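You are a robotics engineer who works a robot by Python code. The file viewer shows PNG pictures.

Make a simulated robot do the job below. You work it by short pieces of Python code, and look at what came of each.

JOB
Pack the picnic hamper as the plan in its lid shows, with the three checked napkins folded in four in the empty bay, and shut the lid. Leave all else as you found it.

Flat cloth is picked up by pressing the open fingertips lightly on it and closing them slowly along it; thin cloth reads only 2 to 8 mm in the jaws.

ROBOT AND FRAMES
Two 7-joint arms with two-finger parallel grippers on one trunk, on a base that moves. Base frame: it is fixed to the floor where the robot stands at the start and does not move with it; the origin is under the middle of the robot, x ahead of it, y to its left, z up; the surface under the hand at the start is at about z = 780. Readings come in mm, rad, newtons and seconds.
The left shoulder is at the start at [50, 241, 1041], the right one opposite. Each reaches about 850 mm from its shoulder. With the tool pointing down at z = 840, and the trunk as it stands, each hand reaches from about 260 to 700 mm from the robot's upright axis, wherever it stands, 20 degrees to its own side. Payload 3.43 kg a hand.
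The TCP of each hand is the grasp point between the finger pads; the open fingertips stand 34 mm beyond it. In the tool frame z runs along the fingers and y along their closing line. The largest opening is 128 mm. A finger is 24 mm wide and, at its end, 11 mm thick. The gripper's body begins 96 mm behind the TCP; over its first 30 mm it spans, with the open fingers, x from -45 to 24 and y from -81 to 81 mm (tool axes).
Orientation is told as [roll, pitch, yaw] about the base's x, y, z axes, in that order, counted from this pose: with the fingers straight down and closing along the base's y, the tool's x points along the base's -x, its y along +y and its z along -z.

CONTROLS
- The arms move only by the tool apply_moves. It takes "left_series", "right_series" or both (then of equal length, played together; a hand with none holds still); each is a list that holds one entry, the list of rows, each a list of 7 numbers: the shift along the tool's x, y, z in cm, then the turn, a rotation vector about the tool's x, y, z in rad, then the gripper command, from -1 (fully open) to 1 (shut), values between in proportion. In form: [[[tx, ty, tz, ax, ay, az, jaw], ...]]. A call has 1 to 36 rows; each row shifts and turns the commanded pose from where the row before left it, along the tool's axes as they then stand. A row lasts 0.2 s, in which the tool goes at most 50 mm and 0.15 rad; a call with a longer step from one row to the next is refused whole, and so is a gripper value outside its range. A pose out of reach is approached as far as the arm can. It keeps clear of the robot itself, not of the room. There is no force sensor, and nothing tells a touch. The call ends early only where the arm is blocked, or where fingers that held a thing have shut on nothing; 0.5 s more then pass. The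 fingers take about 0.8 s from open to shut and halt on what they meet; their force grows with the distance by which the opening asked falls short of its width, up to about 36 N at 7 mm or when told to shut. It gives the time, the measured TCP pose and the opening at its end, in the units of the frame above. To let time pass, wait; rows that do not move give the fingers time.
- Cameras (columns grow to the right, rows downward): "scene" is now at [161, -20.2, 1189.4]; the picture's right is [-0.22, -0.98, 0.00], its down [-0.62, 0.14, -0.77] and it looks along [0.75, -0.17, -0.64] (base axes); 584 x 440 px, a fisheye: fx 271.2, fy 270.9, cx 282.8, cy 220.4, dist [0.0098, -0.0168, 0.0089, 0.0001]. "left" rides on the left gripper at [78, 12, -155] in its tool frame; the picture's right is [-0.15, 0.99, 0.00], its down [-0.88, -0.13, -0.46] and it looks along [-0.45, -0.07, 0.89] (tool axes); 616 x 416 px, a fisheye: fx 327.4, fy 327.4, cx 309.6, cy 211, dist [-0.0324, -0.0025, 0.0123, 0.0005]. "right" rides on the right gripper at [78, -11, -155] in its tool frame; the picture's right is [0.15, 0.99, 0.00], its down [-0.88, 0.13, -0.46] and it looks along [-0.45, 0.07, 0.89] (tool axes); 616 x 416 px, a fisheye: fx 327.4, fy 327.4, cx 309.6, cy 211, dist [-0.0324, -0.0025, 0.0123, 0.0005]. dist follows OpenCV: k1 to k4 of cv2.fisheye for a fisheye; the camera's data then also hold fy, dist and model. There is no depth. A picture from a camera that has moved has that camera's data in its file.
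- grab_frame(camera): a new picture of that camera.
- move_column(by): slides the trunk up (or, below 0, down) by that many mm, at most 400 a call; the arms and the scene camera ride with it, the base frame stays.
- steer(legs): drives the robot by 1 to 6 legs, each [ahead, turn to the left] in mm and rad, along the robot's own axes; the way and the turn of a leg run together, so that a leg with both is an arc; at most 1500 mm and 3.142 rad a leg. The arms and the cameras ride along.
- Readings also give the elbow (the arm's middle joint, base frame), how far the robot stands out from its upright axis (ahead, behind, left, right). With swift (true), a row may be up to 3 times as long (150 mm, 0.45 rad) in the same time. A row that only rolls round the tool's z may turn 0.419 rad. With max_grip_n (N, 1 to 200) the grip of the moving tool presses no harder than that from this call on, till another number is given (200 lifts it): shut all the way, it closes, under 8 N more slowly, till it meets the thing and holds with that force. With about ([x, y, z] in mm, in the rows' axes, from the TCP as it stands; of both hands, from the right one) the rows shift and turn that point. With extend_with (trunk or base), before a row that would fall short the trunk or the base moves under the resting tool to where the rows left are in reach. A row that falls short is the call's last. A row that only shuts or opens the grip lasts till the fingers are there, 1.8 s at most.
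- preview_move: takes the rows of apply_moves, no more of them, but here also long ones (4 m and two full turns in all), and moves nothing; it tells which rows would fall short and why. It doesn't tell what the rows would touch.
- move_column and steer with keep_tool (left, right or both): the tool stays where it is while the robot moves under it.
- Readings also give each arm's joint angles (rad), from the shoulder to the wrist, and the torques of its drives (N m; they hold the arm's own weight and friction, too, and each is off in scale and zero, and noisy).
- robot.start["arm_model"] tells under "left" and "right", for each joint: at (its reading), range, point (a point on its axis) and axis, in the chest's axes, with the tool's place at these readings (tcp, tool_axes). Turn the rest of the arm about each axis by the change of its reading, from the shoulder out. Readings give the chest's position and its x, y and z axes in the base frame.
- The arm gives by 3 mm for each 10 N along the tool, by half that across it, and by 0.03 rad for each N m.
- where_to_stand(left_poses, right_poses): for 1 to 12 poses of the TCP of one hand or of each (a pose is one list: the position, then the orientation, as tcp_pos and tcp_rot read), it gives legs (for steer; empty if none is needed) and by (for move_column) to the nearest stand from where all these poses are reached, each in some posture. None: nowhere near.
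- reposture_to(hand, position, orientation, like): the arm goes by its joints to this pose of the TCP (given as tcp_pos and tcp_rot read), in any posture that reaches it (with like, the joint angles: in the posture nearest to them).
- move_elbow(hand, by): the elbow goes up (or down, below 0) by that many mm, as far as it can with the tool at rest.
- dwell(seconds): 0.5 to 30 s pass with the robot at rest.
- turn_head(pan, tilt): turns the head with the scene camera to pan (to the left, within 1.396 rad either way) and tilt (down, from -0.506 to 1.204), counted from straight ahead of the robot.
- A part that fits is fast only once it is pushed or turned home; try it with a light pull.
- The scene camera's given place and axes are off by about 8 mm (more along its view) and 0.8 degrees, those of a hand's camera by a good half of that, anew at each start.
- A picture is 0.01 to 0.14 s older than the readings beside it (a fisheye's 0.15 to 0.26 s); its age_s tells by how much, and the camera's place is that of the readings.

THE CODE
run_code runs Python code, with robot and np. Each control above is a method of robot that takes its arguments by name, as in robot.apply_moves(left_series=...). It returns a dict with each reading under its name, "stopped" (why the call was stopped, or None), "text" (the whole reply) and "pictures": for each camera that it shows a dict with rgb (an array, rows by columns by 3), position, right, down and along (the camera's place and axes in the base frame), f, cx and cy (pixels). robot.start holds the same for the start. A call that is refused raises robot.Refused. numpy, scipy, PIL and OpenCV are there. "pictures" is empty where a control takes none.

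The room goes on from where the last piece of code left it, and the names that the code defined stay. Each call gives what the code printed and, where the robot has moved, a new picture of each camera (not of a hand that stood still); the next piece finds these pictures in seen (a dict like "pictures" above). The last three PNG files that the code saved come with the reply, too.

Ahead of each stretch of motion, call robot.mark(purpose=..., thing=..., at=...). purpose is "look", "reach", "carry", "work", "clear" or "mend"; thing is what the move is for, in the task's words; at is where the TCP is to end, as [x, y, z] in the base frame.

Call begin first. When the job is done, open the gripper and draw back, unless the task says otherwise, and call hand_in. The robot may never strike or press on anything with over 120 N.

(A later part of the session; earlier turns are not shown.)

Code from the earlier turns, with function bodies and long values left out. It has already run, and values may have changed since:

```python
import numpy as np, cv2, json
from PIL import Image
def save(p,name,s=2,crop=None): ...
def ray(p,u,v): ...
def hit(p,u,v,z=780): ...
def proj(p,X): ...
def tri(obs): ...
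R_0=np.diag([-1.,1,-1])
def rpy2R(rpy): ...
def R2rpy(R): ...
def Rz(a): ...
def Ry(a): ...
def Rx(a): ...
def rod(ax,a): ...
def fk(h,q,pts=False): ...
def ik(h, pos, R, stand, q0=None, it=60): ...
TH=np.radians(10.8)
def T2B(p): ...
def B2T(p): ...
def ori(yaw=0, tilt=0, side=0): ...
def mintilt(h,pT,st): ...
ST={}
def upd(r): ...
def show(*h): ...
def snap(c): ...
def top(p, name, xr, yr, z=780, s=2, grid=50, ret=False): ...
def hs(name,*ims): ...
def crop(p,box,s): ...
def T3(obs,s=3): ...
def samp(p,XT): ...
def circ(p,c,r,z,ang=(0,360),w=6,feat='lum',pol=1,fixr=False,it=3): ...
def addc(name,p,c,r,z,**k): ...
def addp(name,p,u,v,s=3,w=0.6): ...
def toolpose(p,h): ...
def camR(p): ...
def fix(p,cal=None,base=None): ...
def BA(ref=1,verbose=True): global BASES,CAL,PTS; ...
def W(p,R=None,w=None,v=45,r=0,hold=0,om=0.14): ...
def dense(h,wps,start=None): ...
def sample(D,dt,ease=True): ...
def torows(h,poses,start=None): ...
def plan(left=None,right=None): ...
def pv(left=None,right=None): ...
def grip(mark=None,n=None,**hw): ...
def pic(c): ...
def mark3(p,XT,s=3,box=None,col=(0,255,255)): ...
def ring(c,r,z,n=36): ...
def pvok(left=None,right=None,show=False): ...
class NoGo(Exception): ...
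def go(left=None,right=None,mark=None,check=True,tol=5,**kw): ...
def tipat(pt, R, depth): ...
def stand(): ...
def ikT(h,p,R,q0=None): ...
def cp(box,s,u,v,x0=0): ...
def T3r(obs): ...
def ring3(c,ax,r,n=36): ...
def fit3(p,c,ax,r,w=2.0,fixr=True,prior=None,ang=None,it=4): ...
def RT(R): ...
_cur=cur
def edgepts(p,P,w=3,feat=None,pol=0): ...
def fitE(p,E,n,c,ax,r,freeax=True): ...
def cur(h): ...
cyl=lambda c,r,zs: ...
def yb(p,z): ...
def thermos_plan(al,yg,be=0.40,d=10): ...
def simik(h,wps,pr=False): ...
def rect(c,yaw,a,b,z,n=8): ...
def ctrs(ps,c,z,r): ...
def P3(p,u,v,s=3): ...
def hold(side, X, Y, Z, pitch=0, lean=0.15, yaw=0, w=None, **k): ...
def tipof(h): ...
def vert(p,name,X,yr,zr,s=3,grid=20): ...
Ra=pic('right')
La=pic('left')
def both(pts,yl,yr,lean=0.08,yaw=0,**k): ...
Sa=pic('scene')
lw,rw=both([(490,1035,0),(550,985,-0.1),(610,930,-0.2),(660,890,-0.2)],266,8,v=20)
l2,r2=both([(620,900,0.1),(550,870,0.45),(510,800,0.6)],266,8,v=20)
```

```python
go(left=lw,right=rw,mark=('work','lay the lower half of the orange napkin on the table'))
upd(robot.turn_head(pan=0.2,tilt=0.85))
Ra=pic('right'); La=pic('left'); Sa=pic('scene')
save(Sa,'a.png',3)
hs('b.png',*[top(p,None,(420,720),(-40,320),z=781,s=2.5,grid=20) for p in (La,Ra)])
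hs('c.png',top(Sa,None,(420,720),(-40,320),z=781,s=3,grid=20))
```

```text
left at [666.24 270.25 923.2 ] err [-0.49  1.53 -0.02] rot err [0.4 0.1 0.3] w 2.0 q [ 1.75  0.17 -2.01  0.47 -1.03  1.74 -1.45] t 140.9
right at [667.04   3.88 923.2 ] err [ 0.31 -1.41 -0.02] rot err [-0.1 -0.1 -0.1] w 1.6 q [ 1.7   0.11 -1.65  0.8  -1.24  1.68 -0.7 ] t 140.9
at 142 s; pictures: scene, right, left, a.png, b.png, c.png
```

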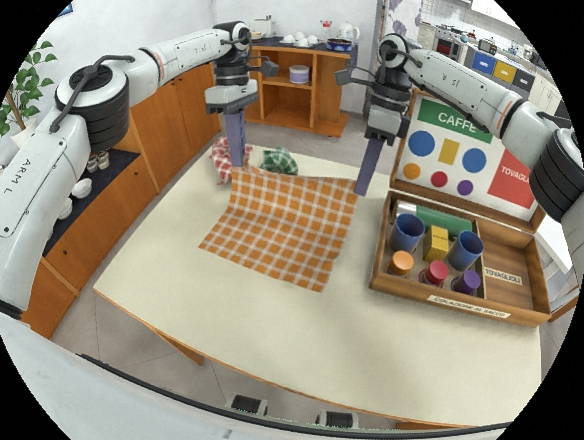

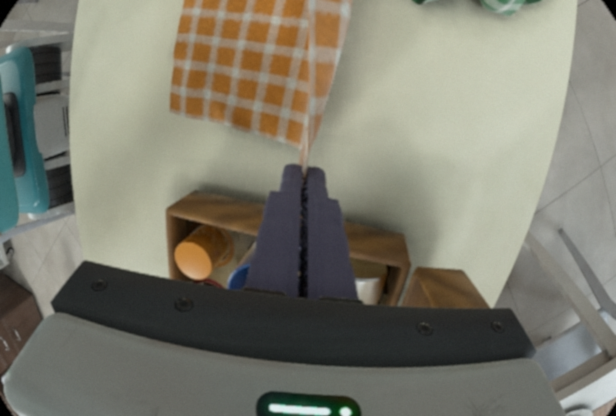

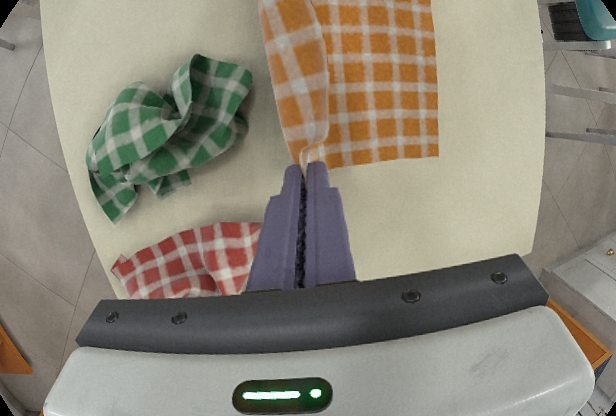

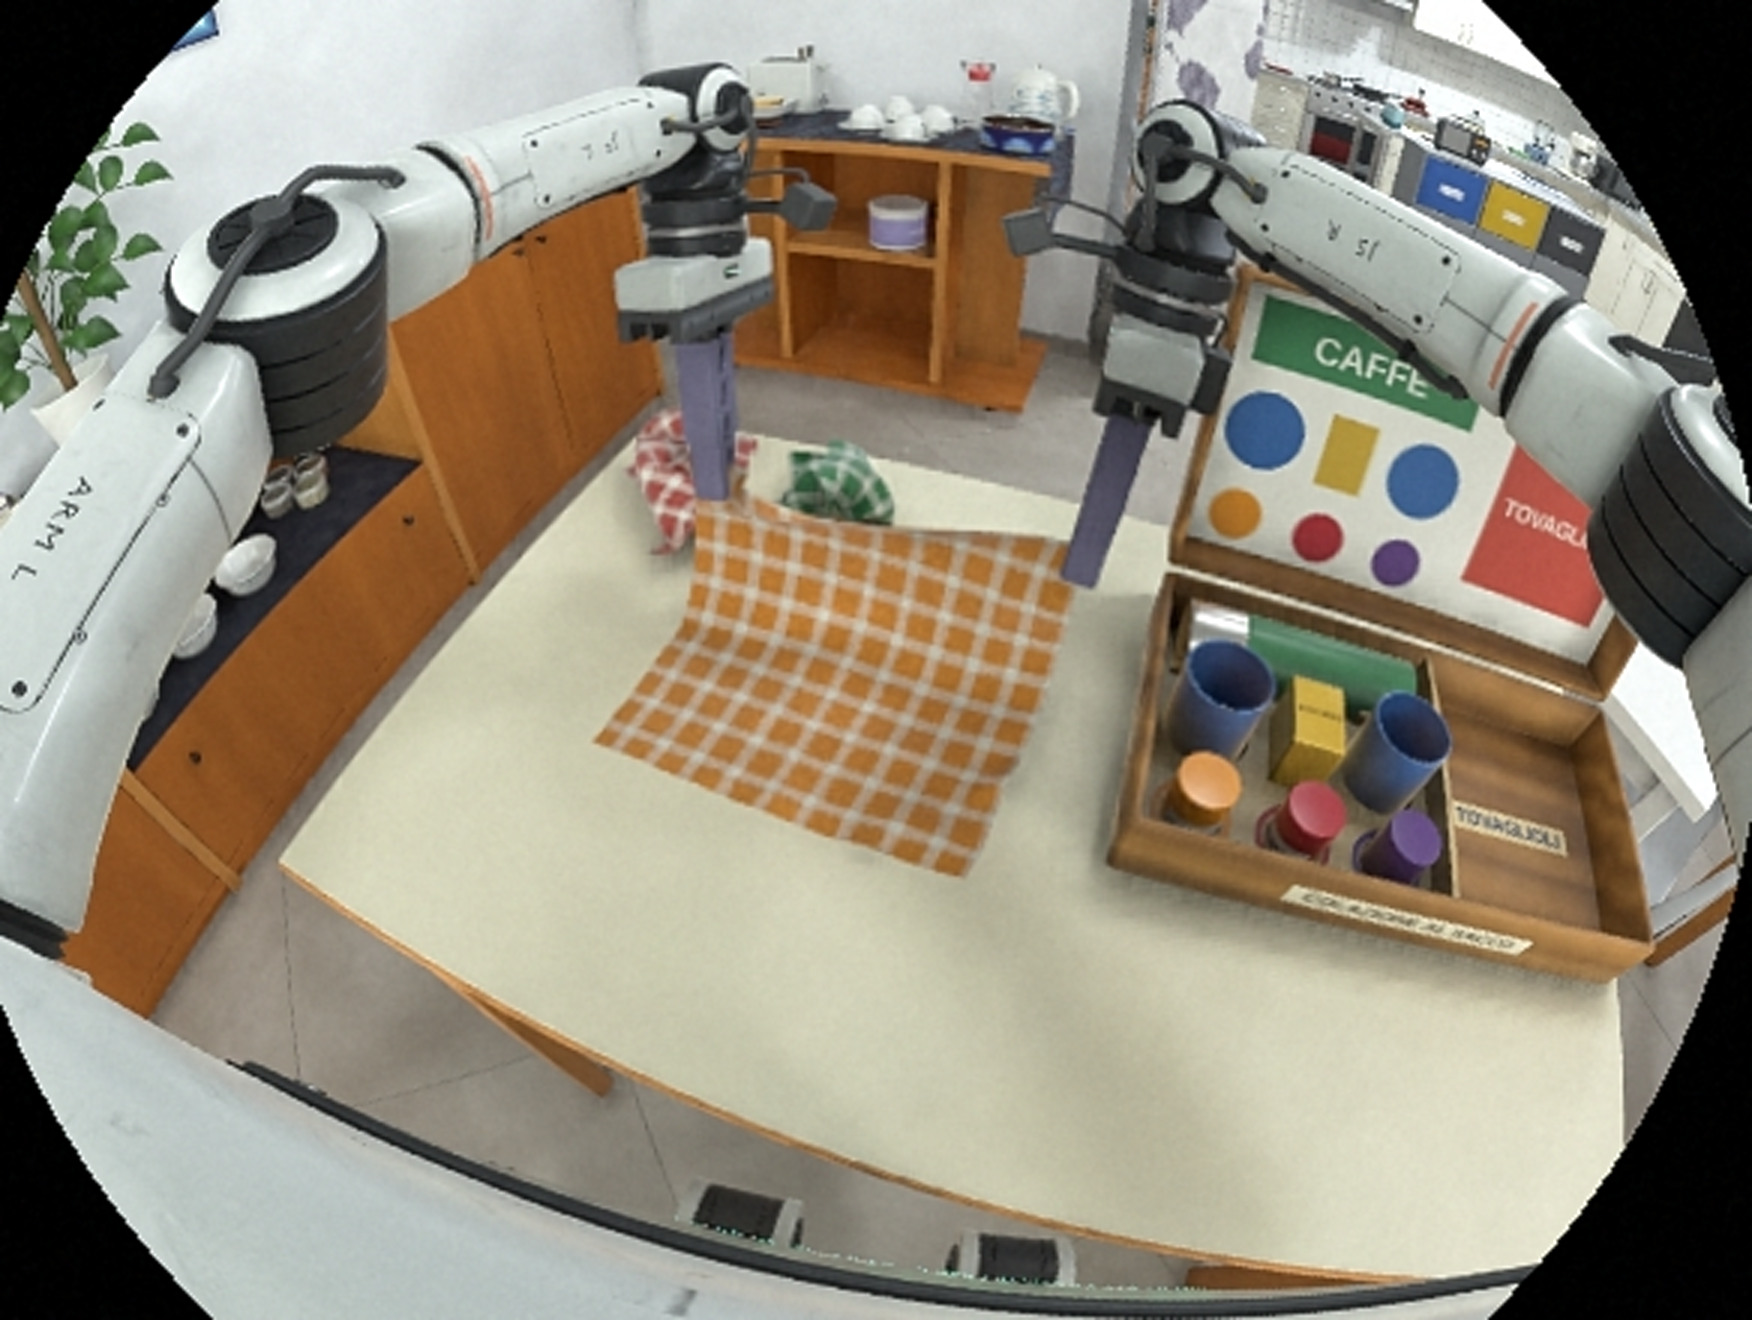

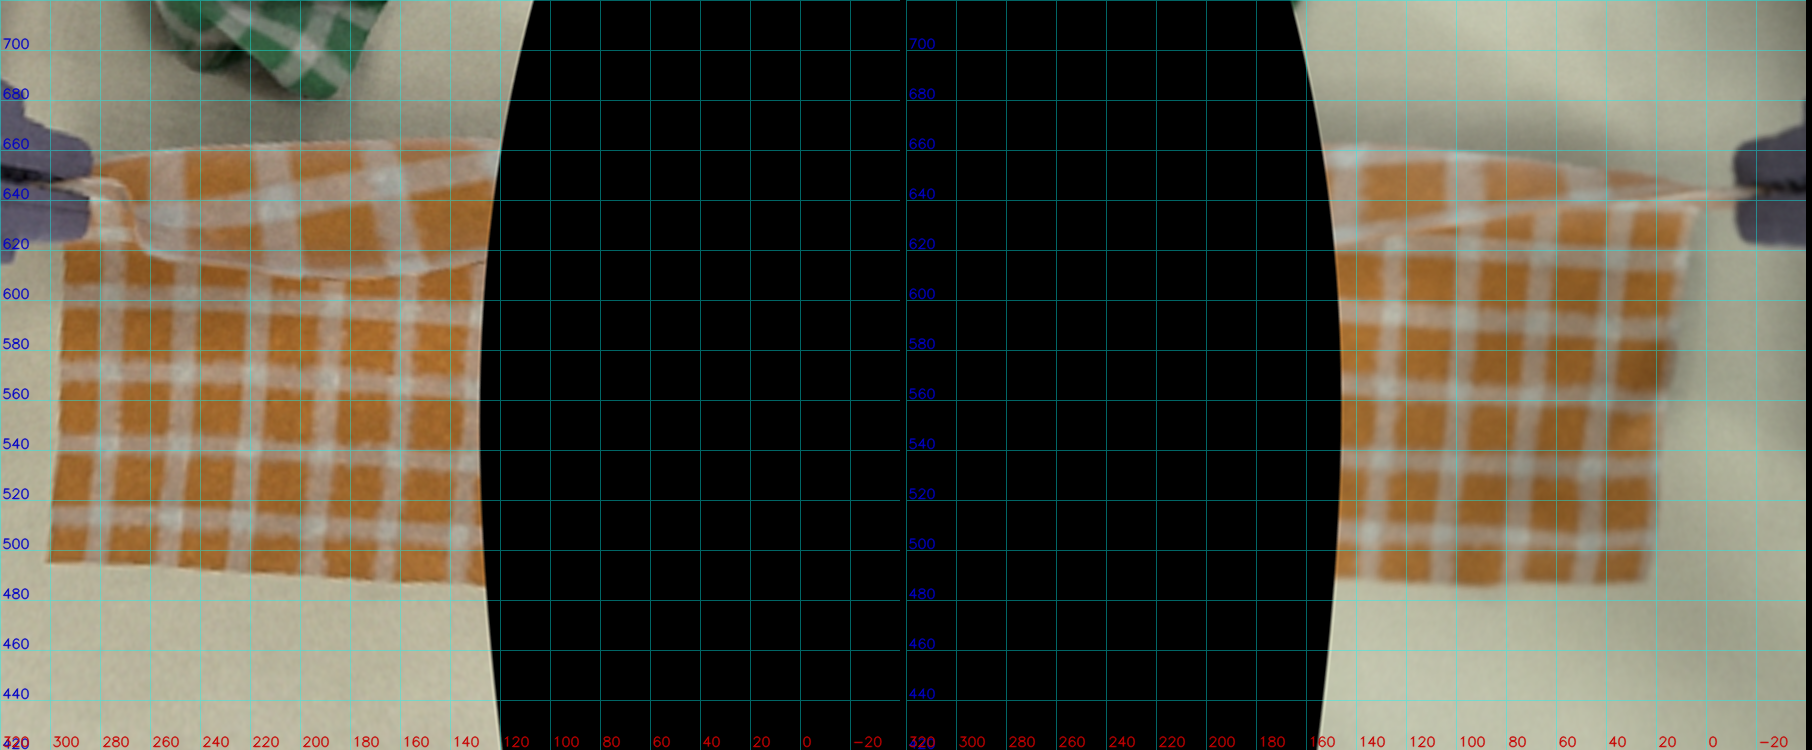

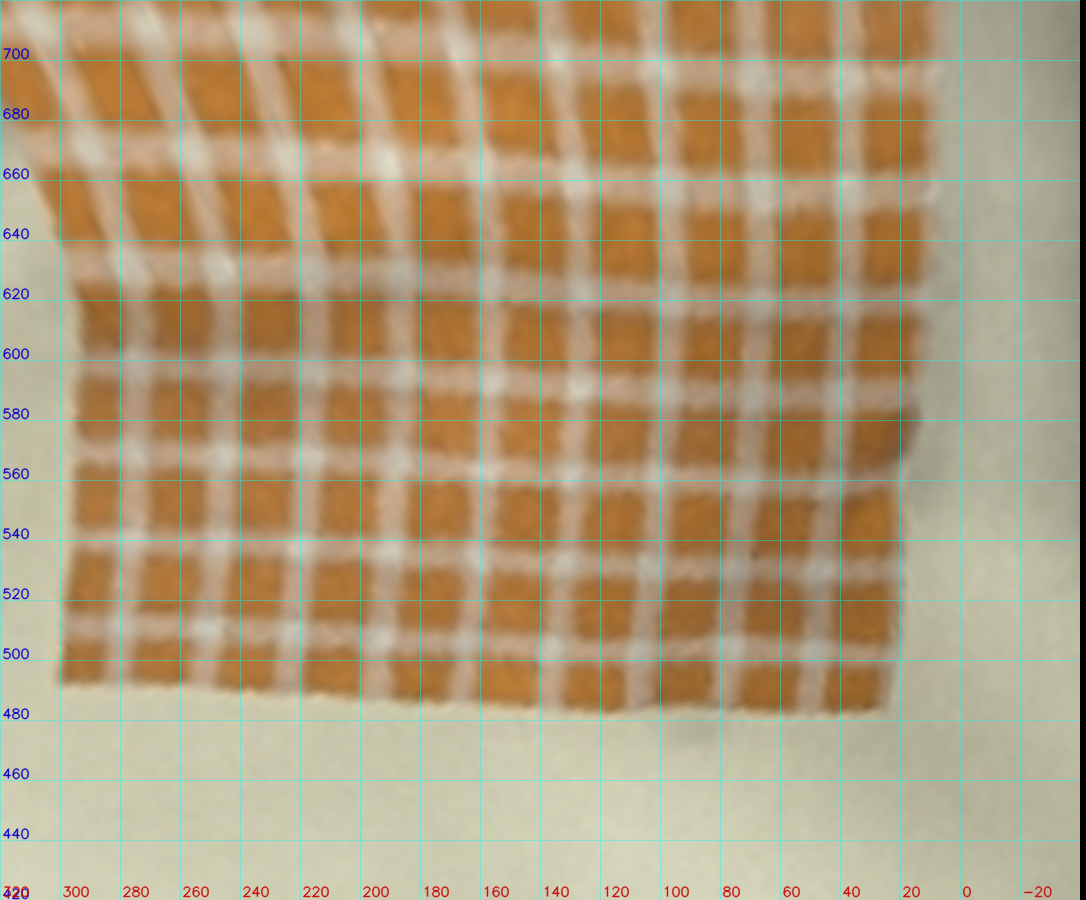

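```python
def foldback(L,Rr,s0l,s0r,pitch=0.6,z=794):
    # L,Rr: final tip XY of left/right; arcs back from the present tips
    out=[]
    for side,F,S in((1,L,s0l),(-1,Rr,s0r)):
        F=np.array(F,float); S=np.array(S,float); w=[]
        for f,zz,p,fy in((0.33,885,0.05,0.3),(0.68,860,0.35,0.7),(0.9,825,0.55,0.95),(1,z,pitch,1)):
            w.append(hold(side,S[0]+f*(F[0]-S[0]),S[1]+fy*(F[1]-S[1]),zz,pitch=p,lean=0.08,yaw=-0.04*f,v=20,r=20,om=0.1))
        out.append(w)
    return out
lw,rw=foldback((518,290),(506,33),tipof('left'),tipof('right'))
go(left=lw,right=rw,mark=('work','fold the orange napkin in half'))
Ra=pic('right'); La=pic('left'); Sa=pic('scene'); print(tipof('left'),tipof('right'))
hs('a.png',crop(La,(150,20,500,290),2.6),crop(Ra,(120,20,470,290),2.6))
hs('b.png',*[top(p,None,(420,720),(-40,340),z=783,s=2.4,grid=20) for p in (La,Ra)])
save(Sa,'c.png',3)
```

```text
left at [498.6  293.37 822.4 ] err [-0.38 -0.11  0.43] rot err [ 0.  -0.1 -0.1] w 2.0 q [ 1.77  1.3  -2.14  2.31 -2.3   0.84 -0.5 ] t 145.2
right at [485.99  31.39 822.6 ] err [-0.78  0.34  0.63] rot err [-0.   0.1  0.4] w 1.6 q [ 1.77  0.05 -2.02  2.13 -2.14  1.44  0.8 ] t 145.2
[517.68 289.85 794.48] [505.14  33.48 794.58]
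at 145 s; pictures: scene, right, left, a.png, b.png, c.png
```

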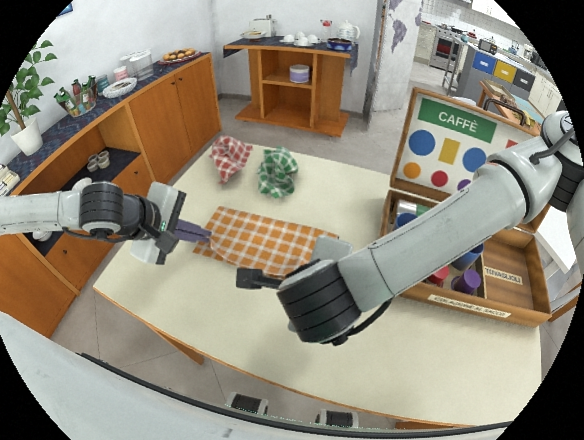

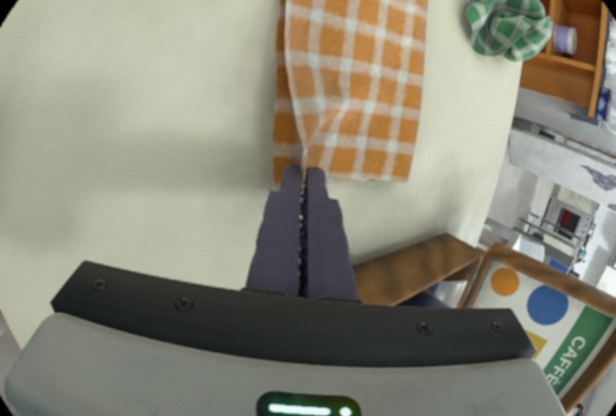

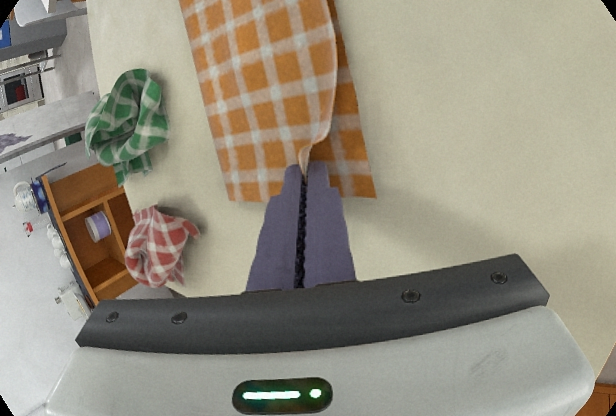

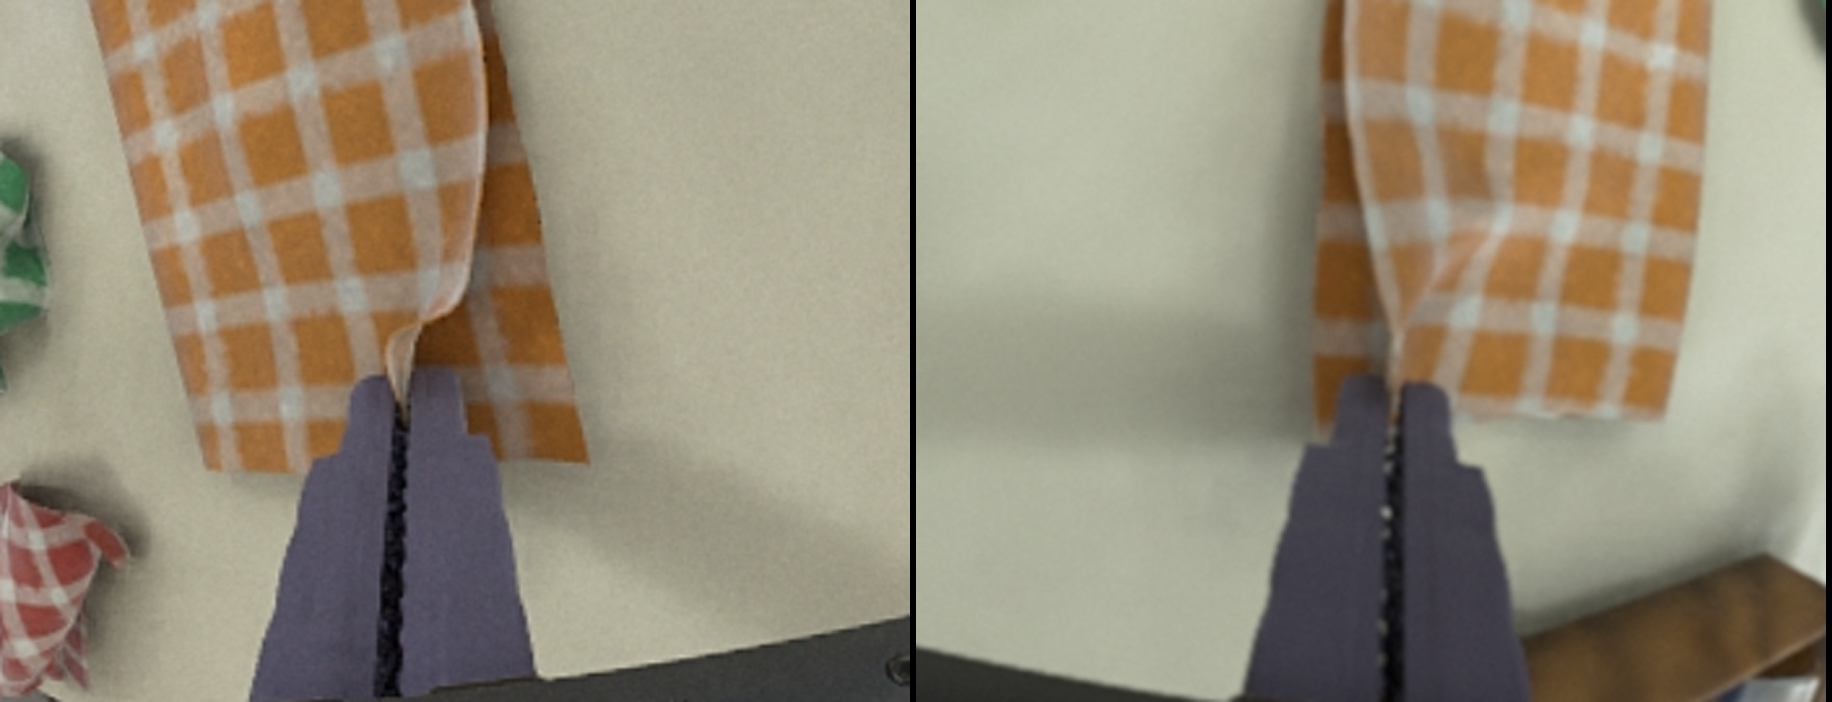

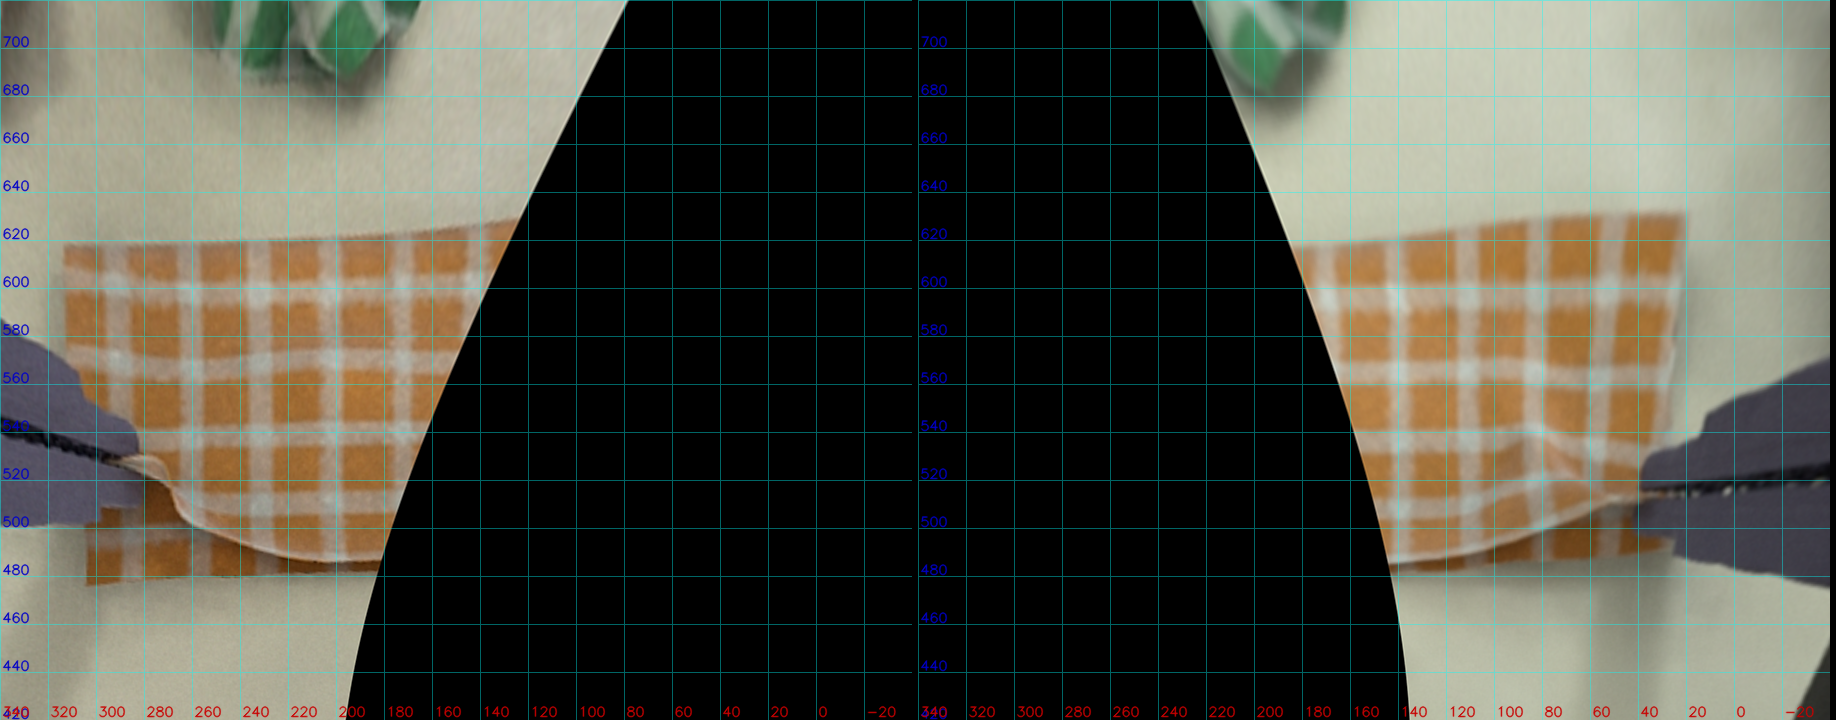

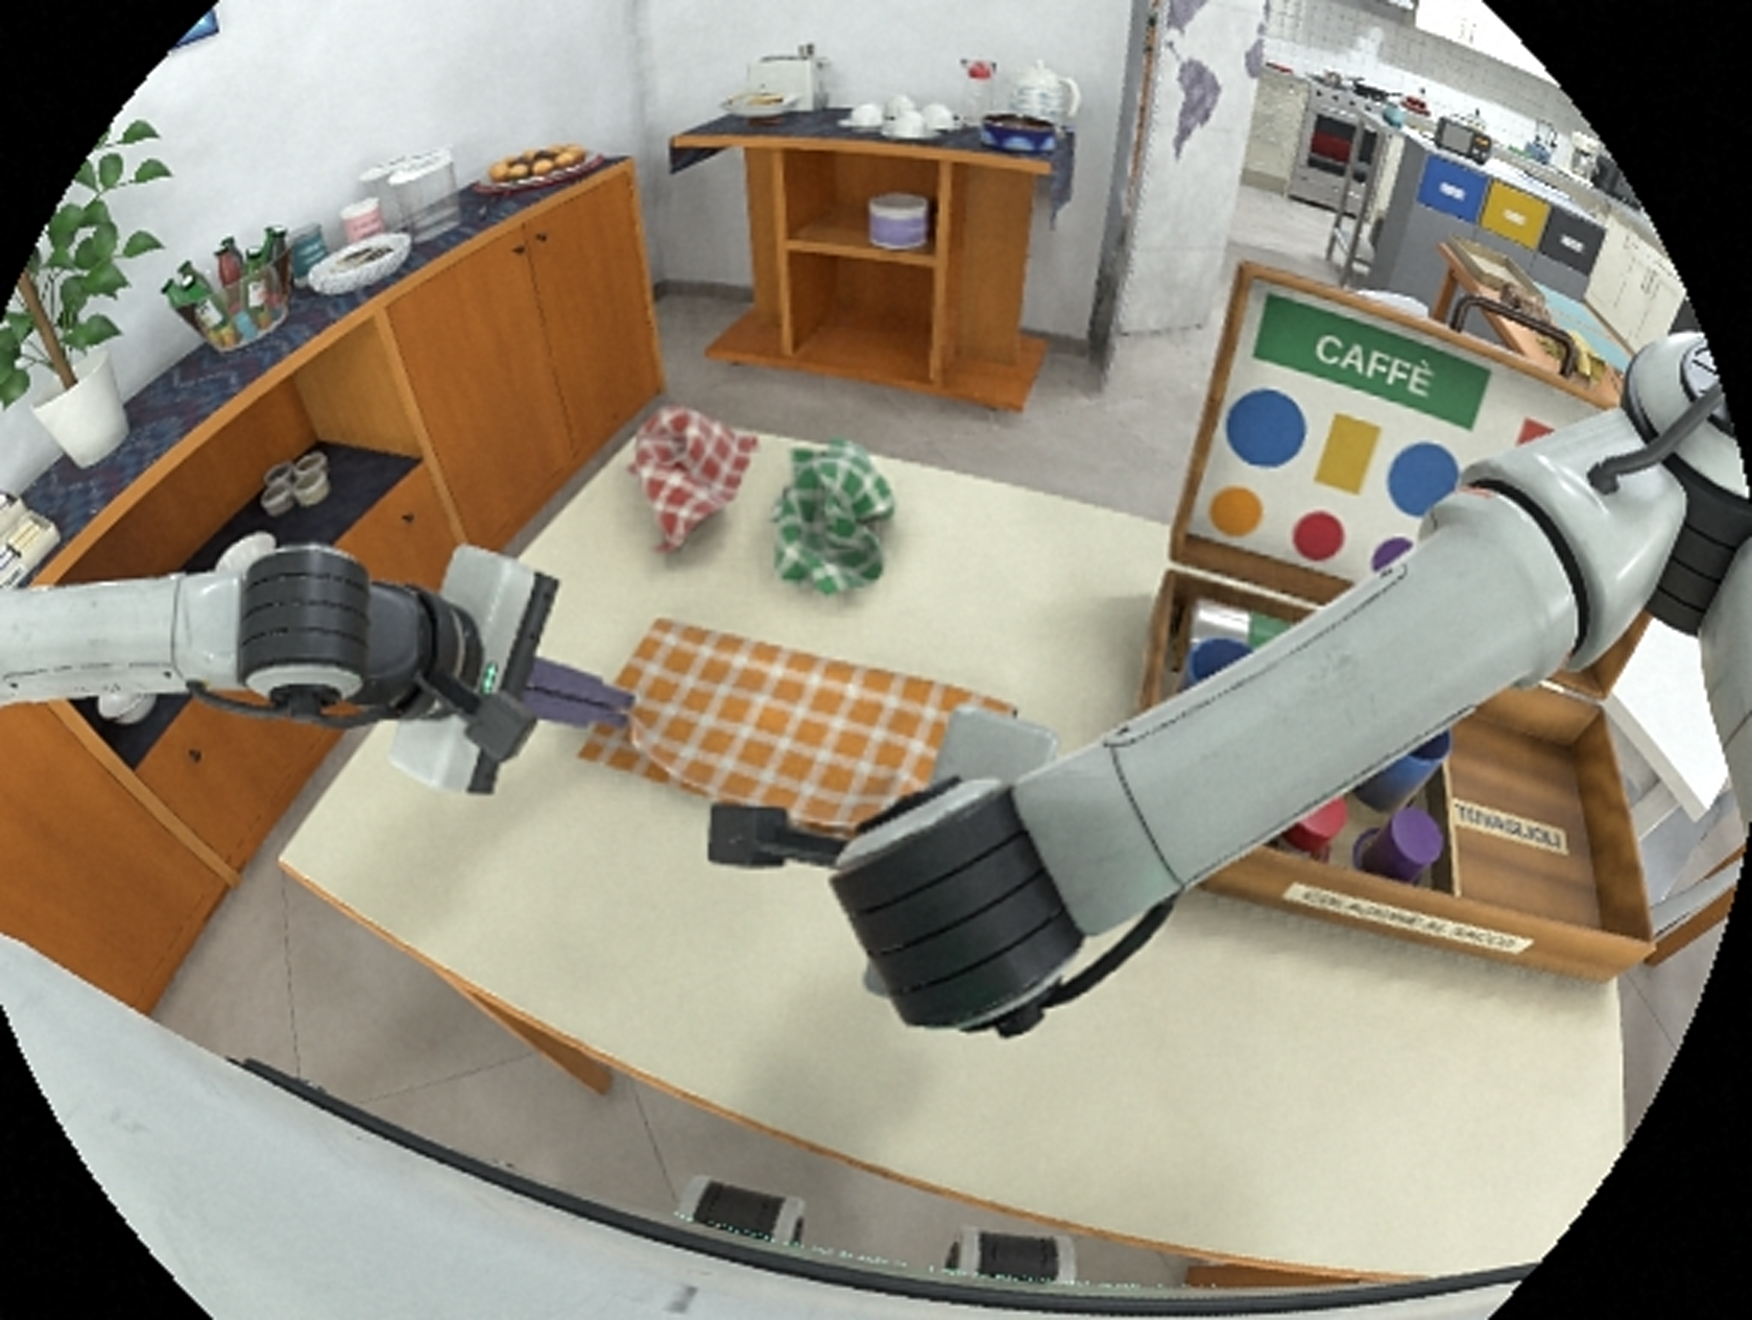

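```python
lw=[hold(1,513,293,792,pitch=0.6,lean=0.08,yaw=0.03,v=8,hold=2)]; rw=[hold(-1,509,35,792,pitch=0.6,lean=0.08,yaw=0.03,v=8,hold=2)]
go(left=lw,right=rw,mark=('work','fold the orange napkin in half'))
grip(left=16,right=16,mark=('clear','orange napkin'))
lw=[hold(1,495,312,812,pitch=0.55,lean=0.08,v=15,r=10,w=24),hold(1,500,318,880,pitch=0.2,lean=0.08,w=40)]
rw=[hold(-1,492,18,812,pitch=0.55,lean=0.08,v=15,r=10,w=24),hold(-1,495,0,880,pitch=0.2,lean=0.08,w=40)]
go(left=lw,right=rw,mark=('clear','orange napkin'))
Ra=pic('right'); La=pic('left'); Sa=pic('scene')
hs('a.png',crop(La,(150,0,500,270),2.6),crop(Ra,(120,0,470,270),2.6))
hs('b.png',*[top(p,None,(440,680),(-20,340),z=783,s=2.5,grid=20) for p in (La,Ra)])
hs('c.png',top(Sa,None,(440,680),(-20,340),z=783,s=4,grid=20))
```

```text
left at [494.17 295.23 819.3 ] err [ 0.38  0.09 -0.67] rot err [-0.1  0.1 -0.2] w 2.0 q [ 1.75  1.3  -2.13  2.34 -2.36  0.89 -0.39] t 146.1
right at [490.85  31.79 819.7 ] err [ 0.9   0.08 -0.27] rot err [-0.   0.1 -0.5] w 1.6 q [ 1.78  0.08 -2.04  2.14 -2.18  1.4   0.76] t 146.1
left grip 15.6 [494.94 294.98 821.1 ] None
right grip 15.6 [490.93  31.67 819.7 ] None
left at [492.67 320.97 911.  ] err [-0.6   0.25 -2.22] rot err [-0.4  0.1  0.4] w 40.2 q [ 2.04  1.17 -1.98  2.04 -1.46  1.3  -0.89] t 148.8
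right at [487.51  -2.29 913.3 ] err [-0.76  0.43  0.08] rot err [-0.2 -0.2  0.2] w 41.0 q [ 1.9   0.39 -1.75  2.07 -1.54  1.36  0.25] t 148.8
at 149 s; pictures: scene, right, left, a.png, b.png, c.png
```

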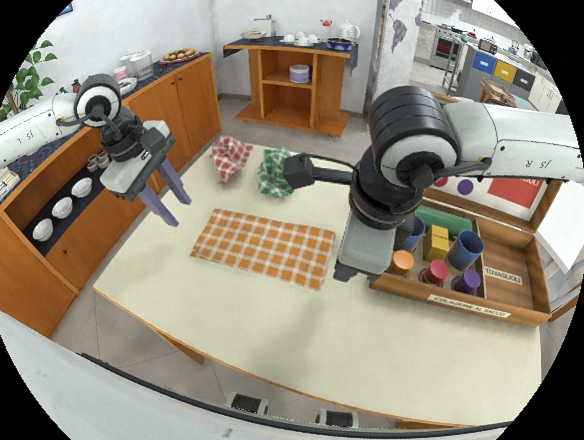

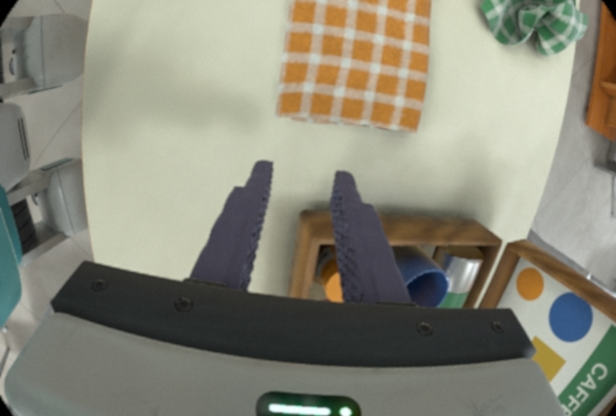

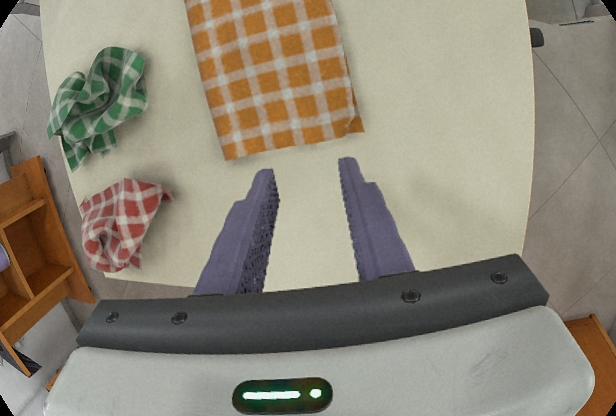

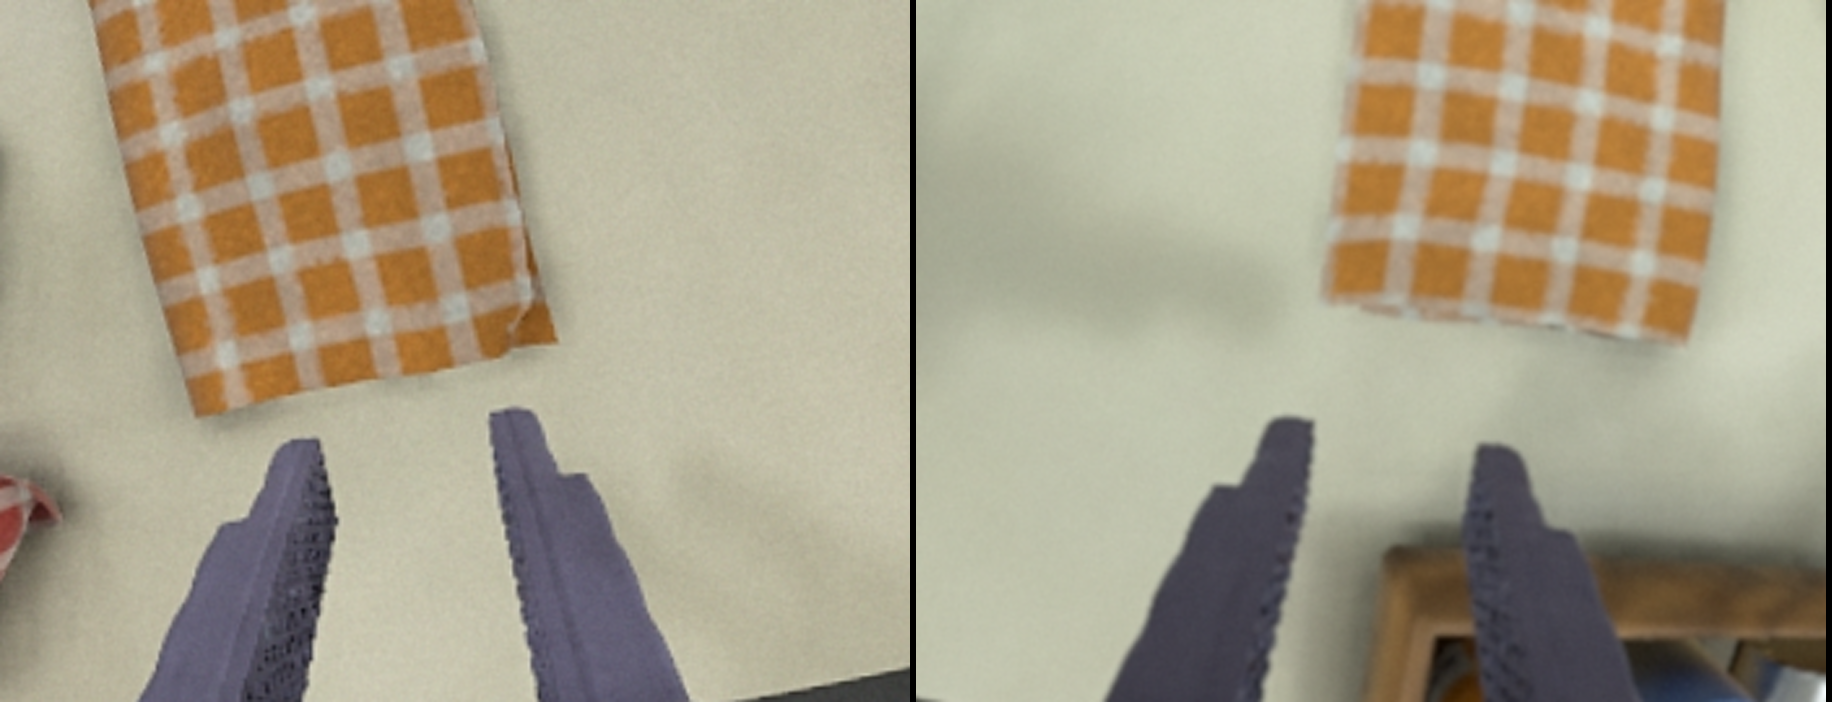

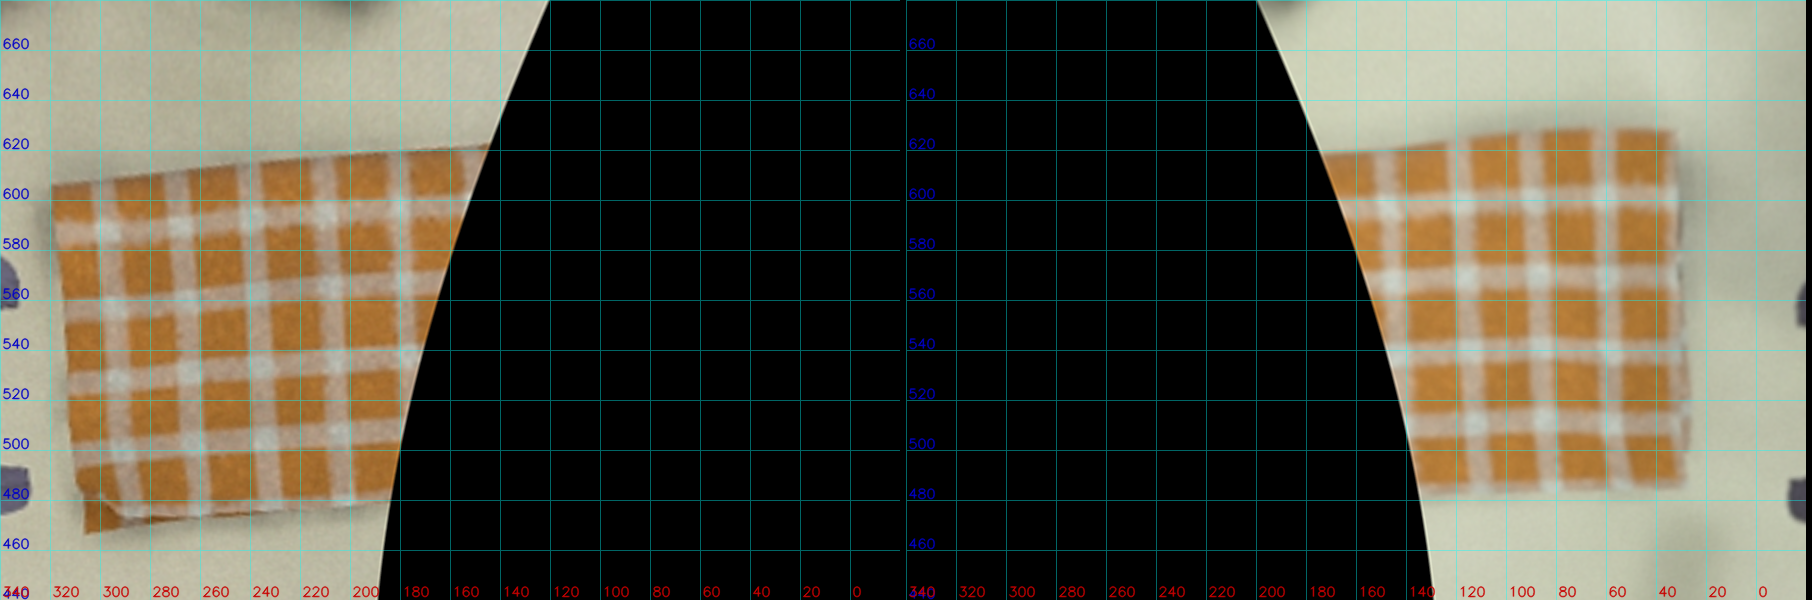

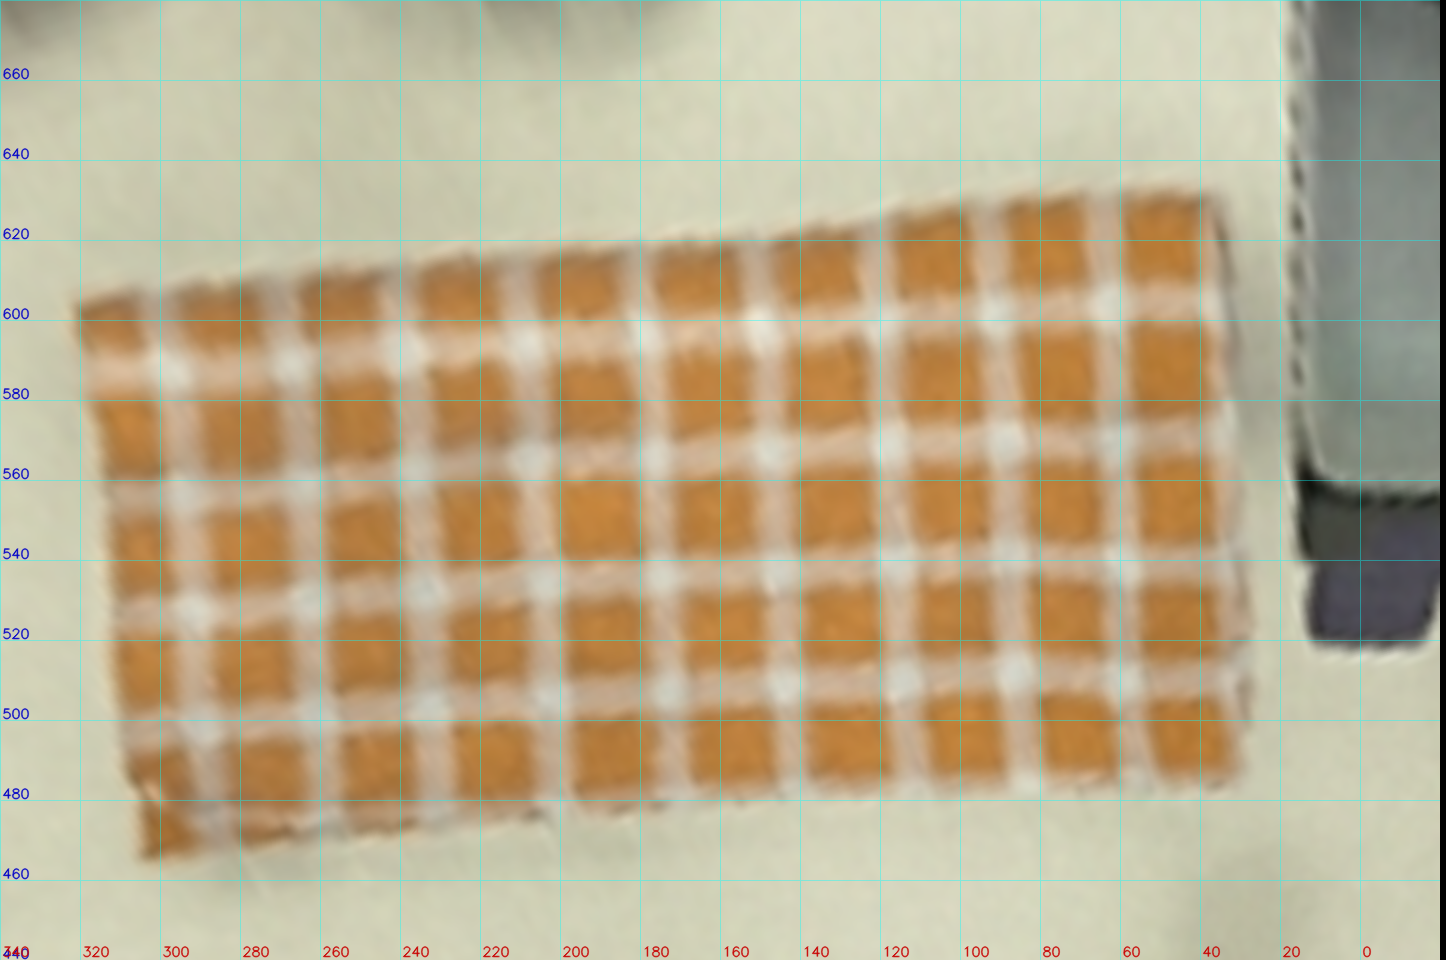

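```python
hs('b.png',crop(La,(320,95,380,150),12),crop(Sa,(180,225,230,275),12))
C=np.array([546.5,171,0]); yw=0.075
rw=[W((520,90,915),ori(-0.7),r=40),W(C+[0,0,860],ori(yw),w=58,v=35)]
lw=[hold(1,520,370,905,pitch=0.1,lean=0.1,r=30),hold(1,560,400,930,pitch=0.1,lean=0.1,w=40)]
print(simik('right',rw+[W(C+[0,0,815]),W(C+[0,0,980])]))
pvok(right=rw+[W(C+[0,0,815]),W(C+[0,0,900]),W(C+[-30,-60,1000])],show=True)
```

```text
(np.float64(0.1), array([1.08, 0.13, 0.82, 0.49, 1.34, 0.33, 1.11]))
preview 19 rows: every row is in reach
at 149 s; pictures: scene, b.png
```

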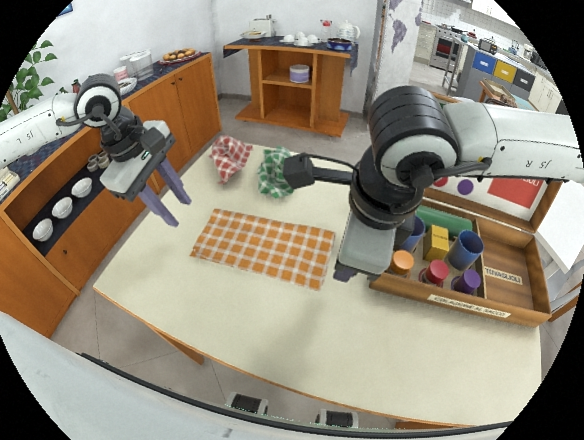

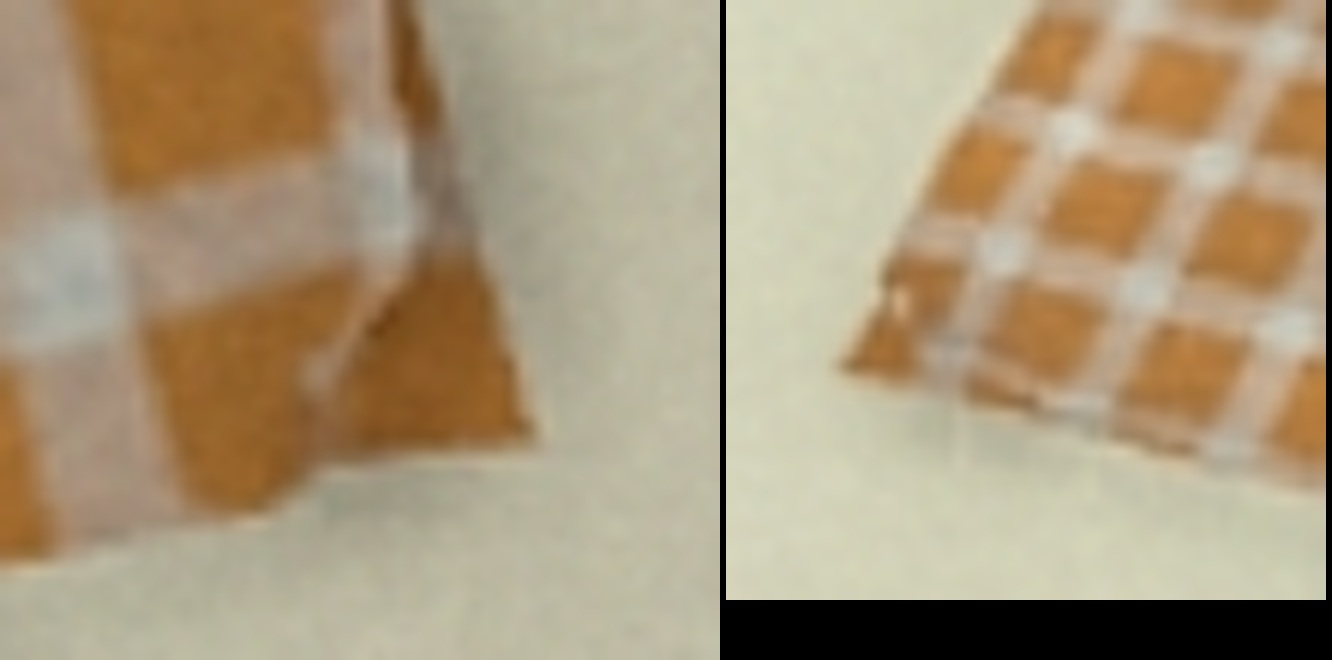

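```python
import inspect
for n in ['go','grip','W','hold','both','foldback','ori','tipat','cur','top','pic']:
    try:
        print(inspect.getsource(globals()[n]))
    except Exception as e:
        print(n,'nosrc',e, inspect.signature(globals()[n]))
ps=pic('scene'); save(ps,'s.png') if False else None
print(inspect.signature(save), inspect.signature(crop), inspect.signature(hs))
show()
```

```text
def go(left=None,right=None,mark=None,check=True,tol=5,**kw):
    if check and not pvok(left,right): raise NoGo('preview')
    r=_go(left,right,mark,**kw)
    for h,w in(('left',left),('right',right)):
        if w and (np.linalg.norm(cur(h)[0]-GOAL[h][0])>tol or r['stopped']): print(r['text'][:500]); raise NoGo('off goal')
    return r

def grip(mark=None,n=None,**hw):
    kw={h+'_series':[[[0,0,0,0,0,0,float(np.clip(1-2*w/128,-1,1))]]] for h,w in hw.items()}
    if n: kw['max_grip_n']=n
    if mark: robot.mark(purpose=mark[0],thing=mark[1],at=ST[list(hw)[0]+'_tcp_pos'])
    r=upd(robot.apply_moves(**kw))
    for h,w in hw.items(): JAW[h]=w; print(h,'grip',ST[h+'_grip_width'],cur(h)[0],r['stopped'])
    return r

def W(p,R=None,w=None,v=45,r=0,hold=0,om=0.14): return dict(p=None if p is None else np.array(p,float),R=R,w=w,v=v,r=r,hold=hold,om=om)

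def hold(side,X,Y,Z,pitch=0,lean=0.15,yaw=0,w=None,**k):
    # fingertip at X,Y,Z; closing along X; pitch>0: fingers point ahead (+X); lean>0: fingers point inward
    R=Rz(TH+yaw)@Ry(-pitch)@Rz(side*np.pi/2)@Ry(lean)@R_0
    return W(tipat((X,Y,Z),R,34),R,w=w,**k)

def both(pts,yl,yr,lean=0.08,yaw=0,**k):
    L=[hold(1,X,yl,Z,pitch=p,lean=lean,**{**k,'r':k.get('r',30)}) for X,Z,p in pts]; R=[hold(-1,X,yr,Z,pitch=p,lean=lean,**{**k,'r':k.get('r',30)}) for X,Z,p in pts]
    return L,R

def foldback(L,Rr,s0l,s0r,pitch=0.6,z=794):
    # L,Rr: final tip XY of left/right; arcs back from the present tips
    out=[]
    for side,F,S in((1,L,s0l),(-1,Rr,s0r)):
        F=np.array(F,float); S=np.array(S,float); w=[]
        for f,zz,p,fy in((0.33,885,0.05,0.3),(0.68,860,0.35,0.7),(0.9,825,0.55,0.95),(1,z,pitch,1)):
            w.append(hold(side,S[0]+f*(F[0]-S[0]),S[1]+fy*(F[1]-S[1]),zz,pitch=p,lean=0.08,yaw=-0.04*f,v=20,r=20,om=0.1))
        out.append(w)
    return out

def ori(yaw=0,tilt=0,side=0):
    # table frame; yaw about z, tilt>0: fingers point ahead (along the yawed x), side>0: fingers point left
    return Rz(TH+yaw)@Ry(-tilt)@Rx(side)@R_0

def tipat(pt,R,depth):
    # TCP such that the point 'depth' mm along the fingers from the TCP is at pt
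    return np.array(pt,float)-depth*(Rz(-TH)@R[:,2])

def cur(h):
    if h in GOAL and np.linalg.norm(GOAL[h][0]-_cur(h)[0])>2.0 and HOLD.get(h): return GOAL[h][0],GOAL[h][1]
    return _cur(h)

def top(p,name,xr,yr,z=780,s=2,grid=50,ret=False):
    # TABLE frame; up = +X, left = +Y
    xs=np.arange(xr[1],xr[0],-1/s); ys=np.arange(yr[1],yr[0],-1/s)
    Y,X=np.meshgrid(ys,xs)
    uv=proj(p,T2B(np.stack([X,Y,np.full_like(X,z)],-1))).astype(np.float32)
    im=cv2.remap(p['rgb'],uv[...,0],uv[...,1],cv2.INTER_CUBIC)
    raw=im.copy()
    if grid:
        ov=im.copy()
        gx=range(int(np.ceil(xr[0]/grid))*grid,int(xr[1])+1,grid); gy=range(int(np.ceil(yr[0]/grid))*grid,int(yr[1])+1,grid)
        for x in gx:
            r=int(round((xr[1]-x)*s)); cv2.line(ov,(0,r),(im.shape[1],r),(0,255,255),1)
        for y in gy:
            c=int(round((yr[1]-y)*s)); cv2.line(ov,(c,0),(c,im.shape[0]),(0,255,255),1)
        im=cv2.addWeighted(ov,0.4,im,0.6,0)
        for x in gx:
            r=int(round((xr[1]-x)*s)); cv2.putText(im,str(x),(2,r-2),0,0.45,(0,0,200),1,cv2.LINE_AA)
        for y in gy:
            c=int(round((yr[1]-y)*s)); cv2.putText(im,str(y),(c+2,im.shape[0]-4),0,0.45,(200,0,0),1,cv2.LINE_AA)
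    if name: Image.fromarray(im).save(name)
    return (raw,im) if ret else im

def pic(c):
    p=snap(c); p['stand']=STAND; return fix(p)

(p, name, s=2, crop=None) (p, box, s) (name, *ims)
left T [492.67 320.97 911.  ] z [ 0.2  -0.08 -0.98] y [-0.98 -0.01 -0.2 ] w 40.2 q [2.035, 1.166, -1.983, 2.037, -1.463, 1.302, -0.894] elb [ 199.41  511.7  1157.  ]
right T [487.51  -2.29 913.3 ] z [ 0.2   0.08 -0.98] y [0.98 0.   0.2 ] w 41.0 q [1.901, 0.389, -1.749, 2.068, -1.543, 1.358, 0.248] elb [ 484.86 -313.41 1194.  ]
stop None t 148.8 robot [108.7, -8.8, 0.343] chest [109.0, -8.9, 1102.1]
at 149 s; pictures: none, as the robot has not moved
```

```python
ps=pic('scene'); pl=pic('left'); pr=pic('right')
save(ps,'s.png',2)
top(ps,'t.png',(400,900),(-520,500),780,1.4)
hs('h.png',pl['rgb'],pr['rgb'])
```

```text
at 149 s; pictures: s.png, t.png, h.png
```

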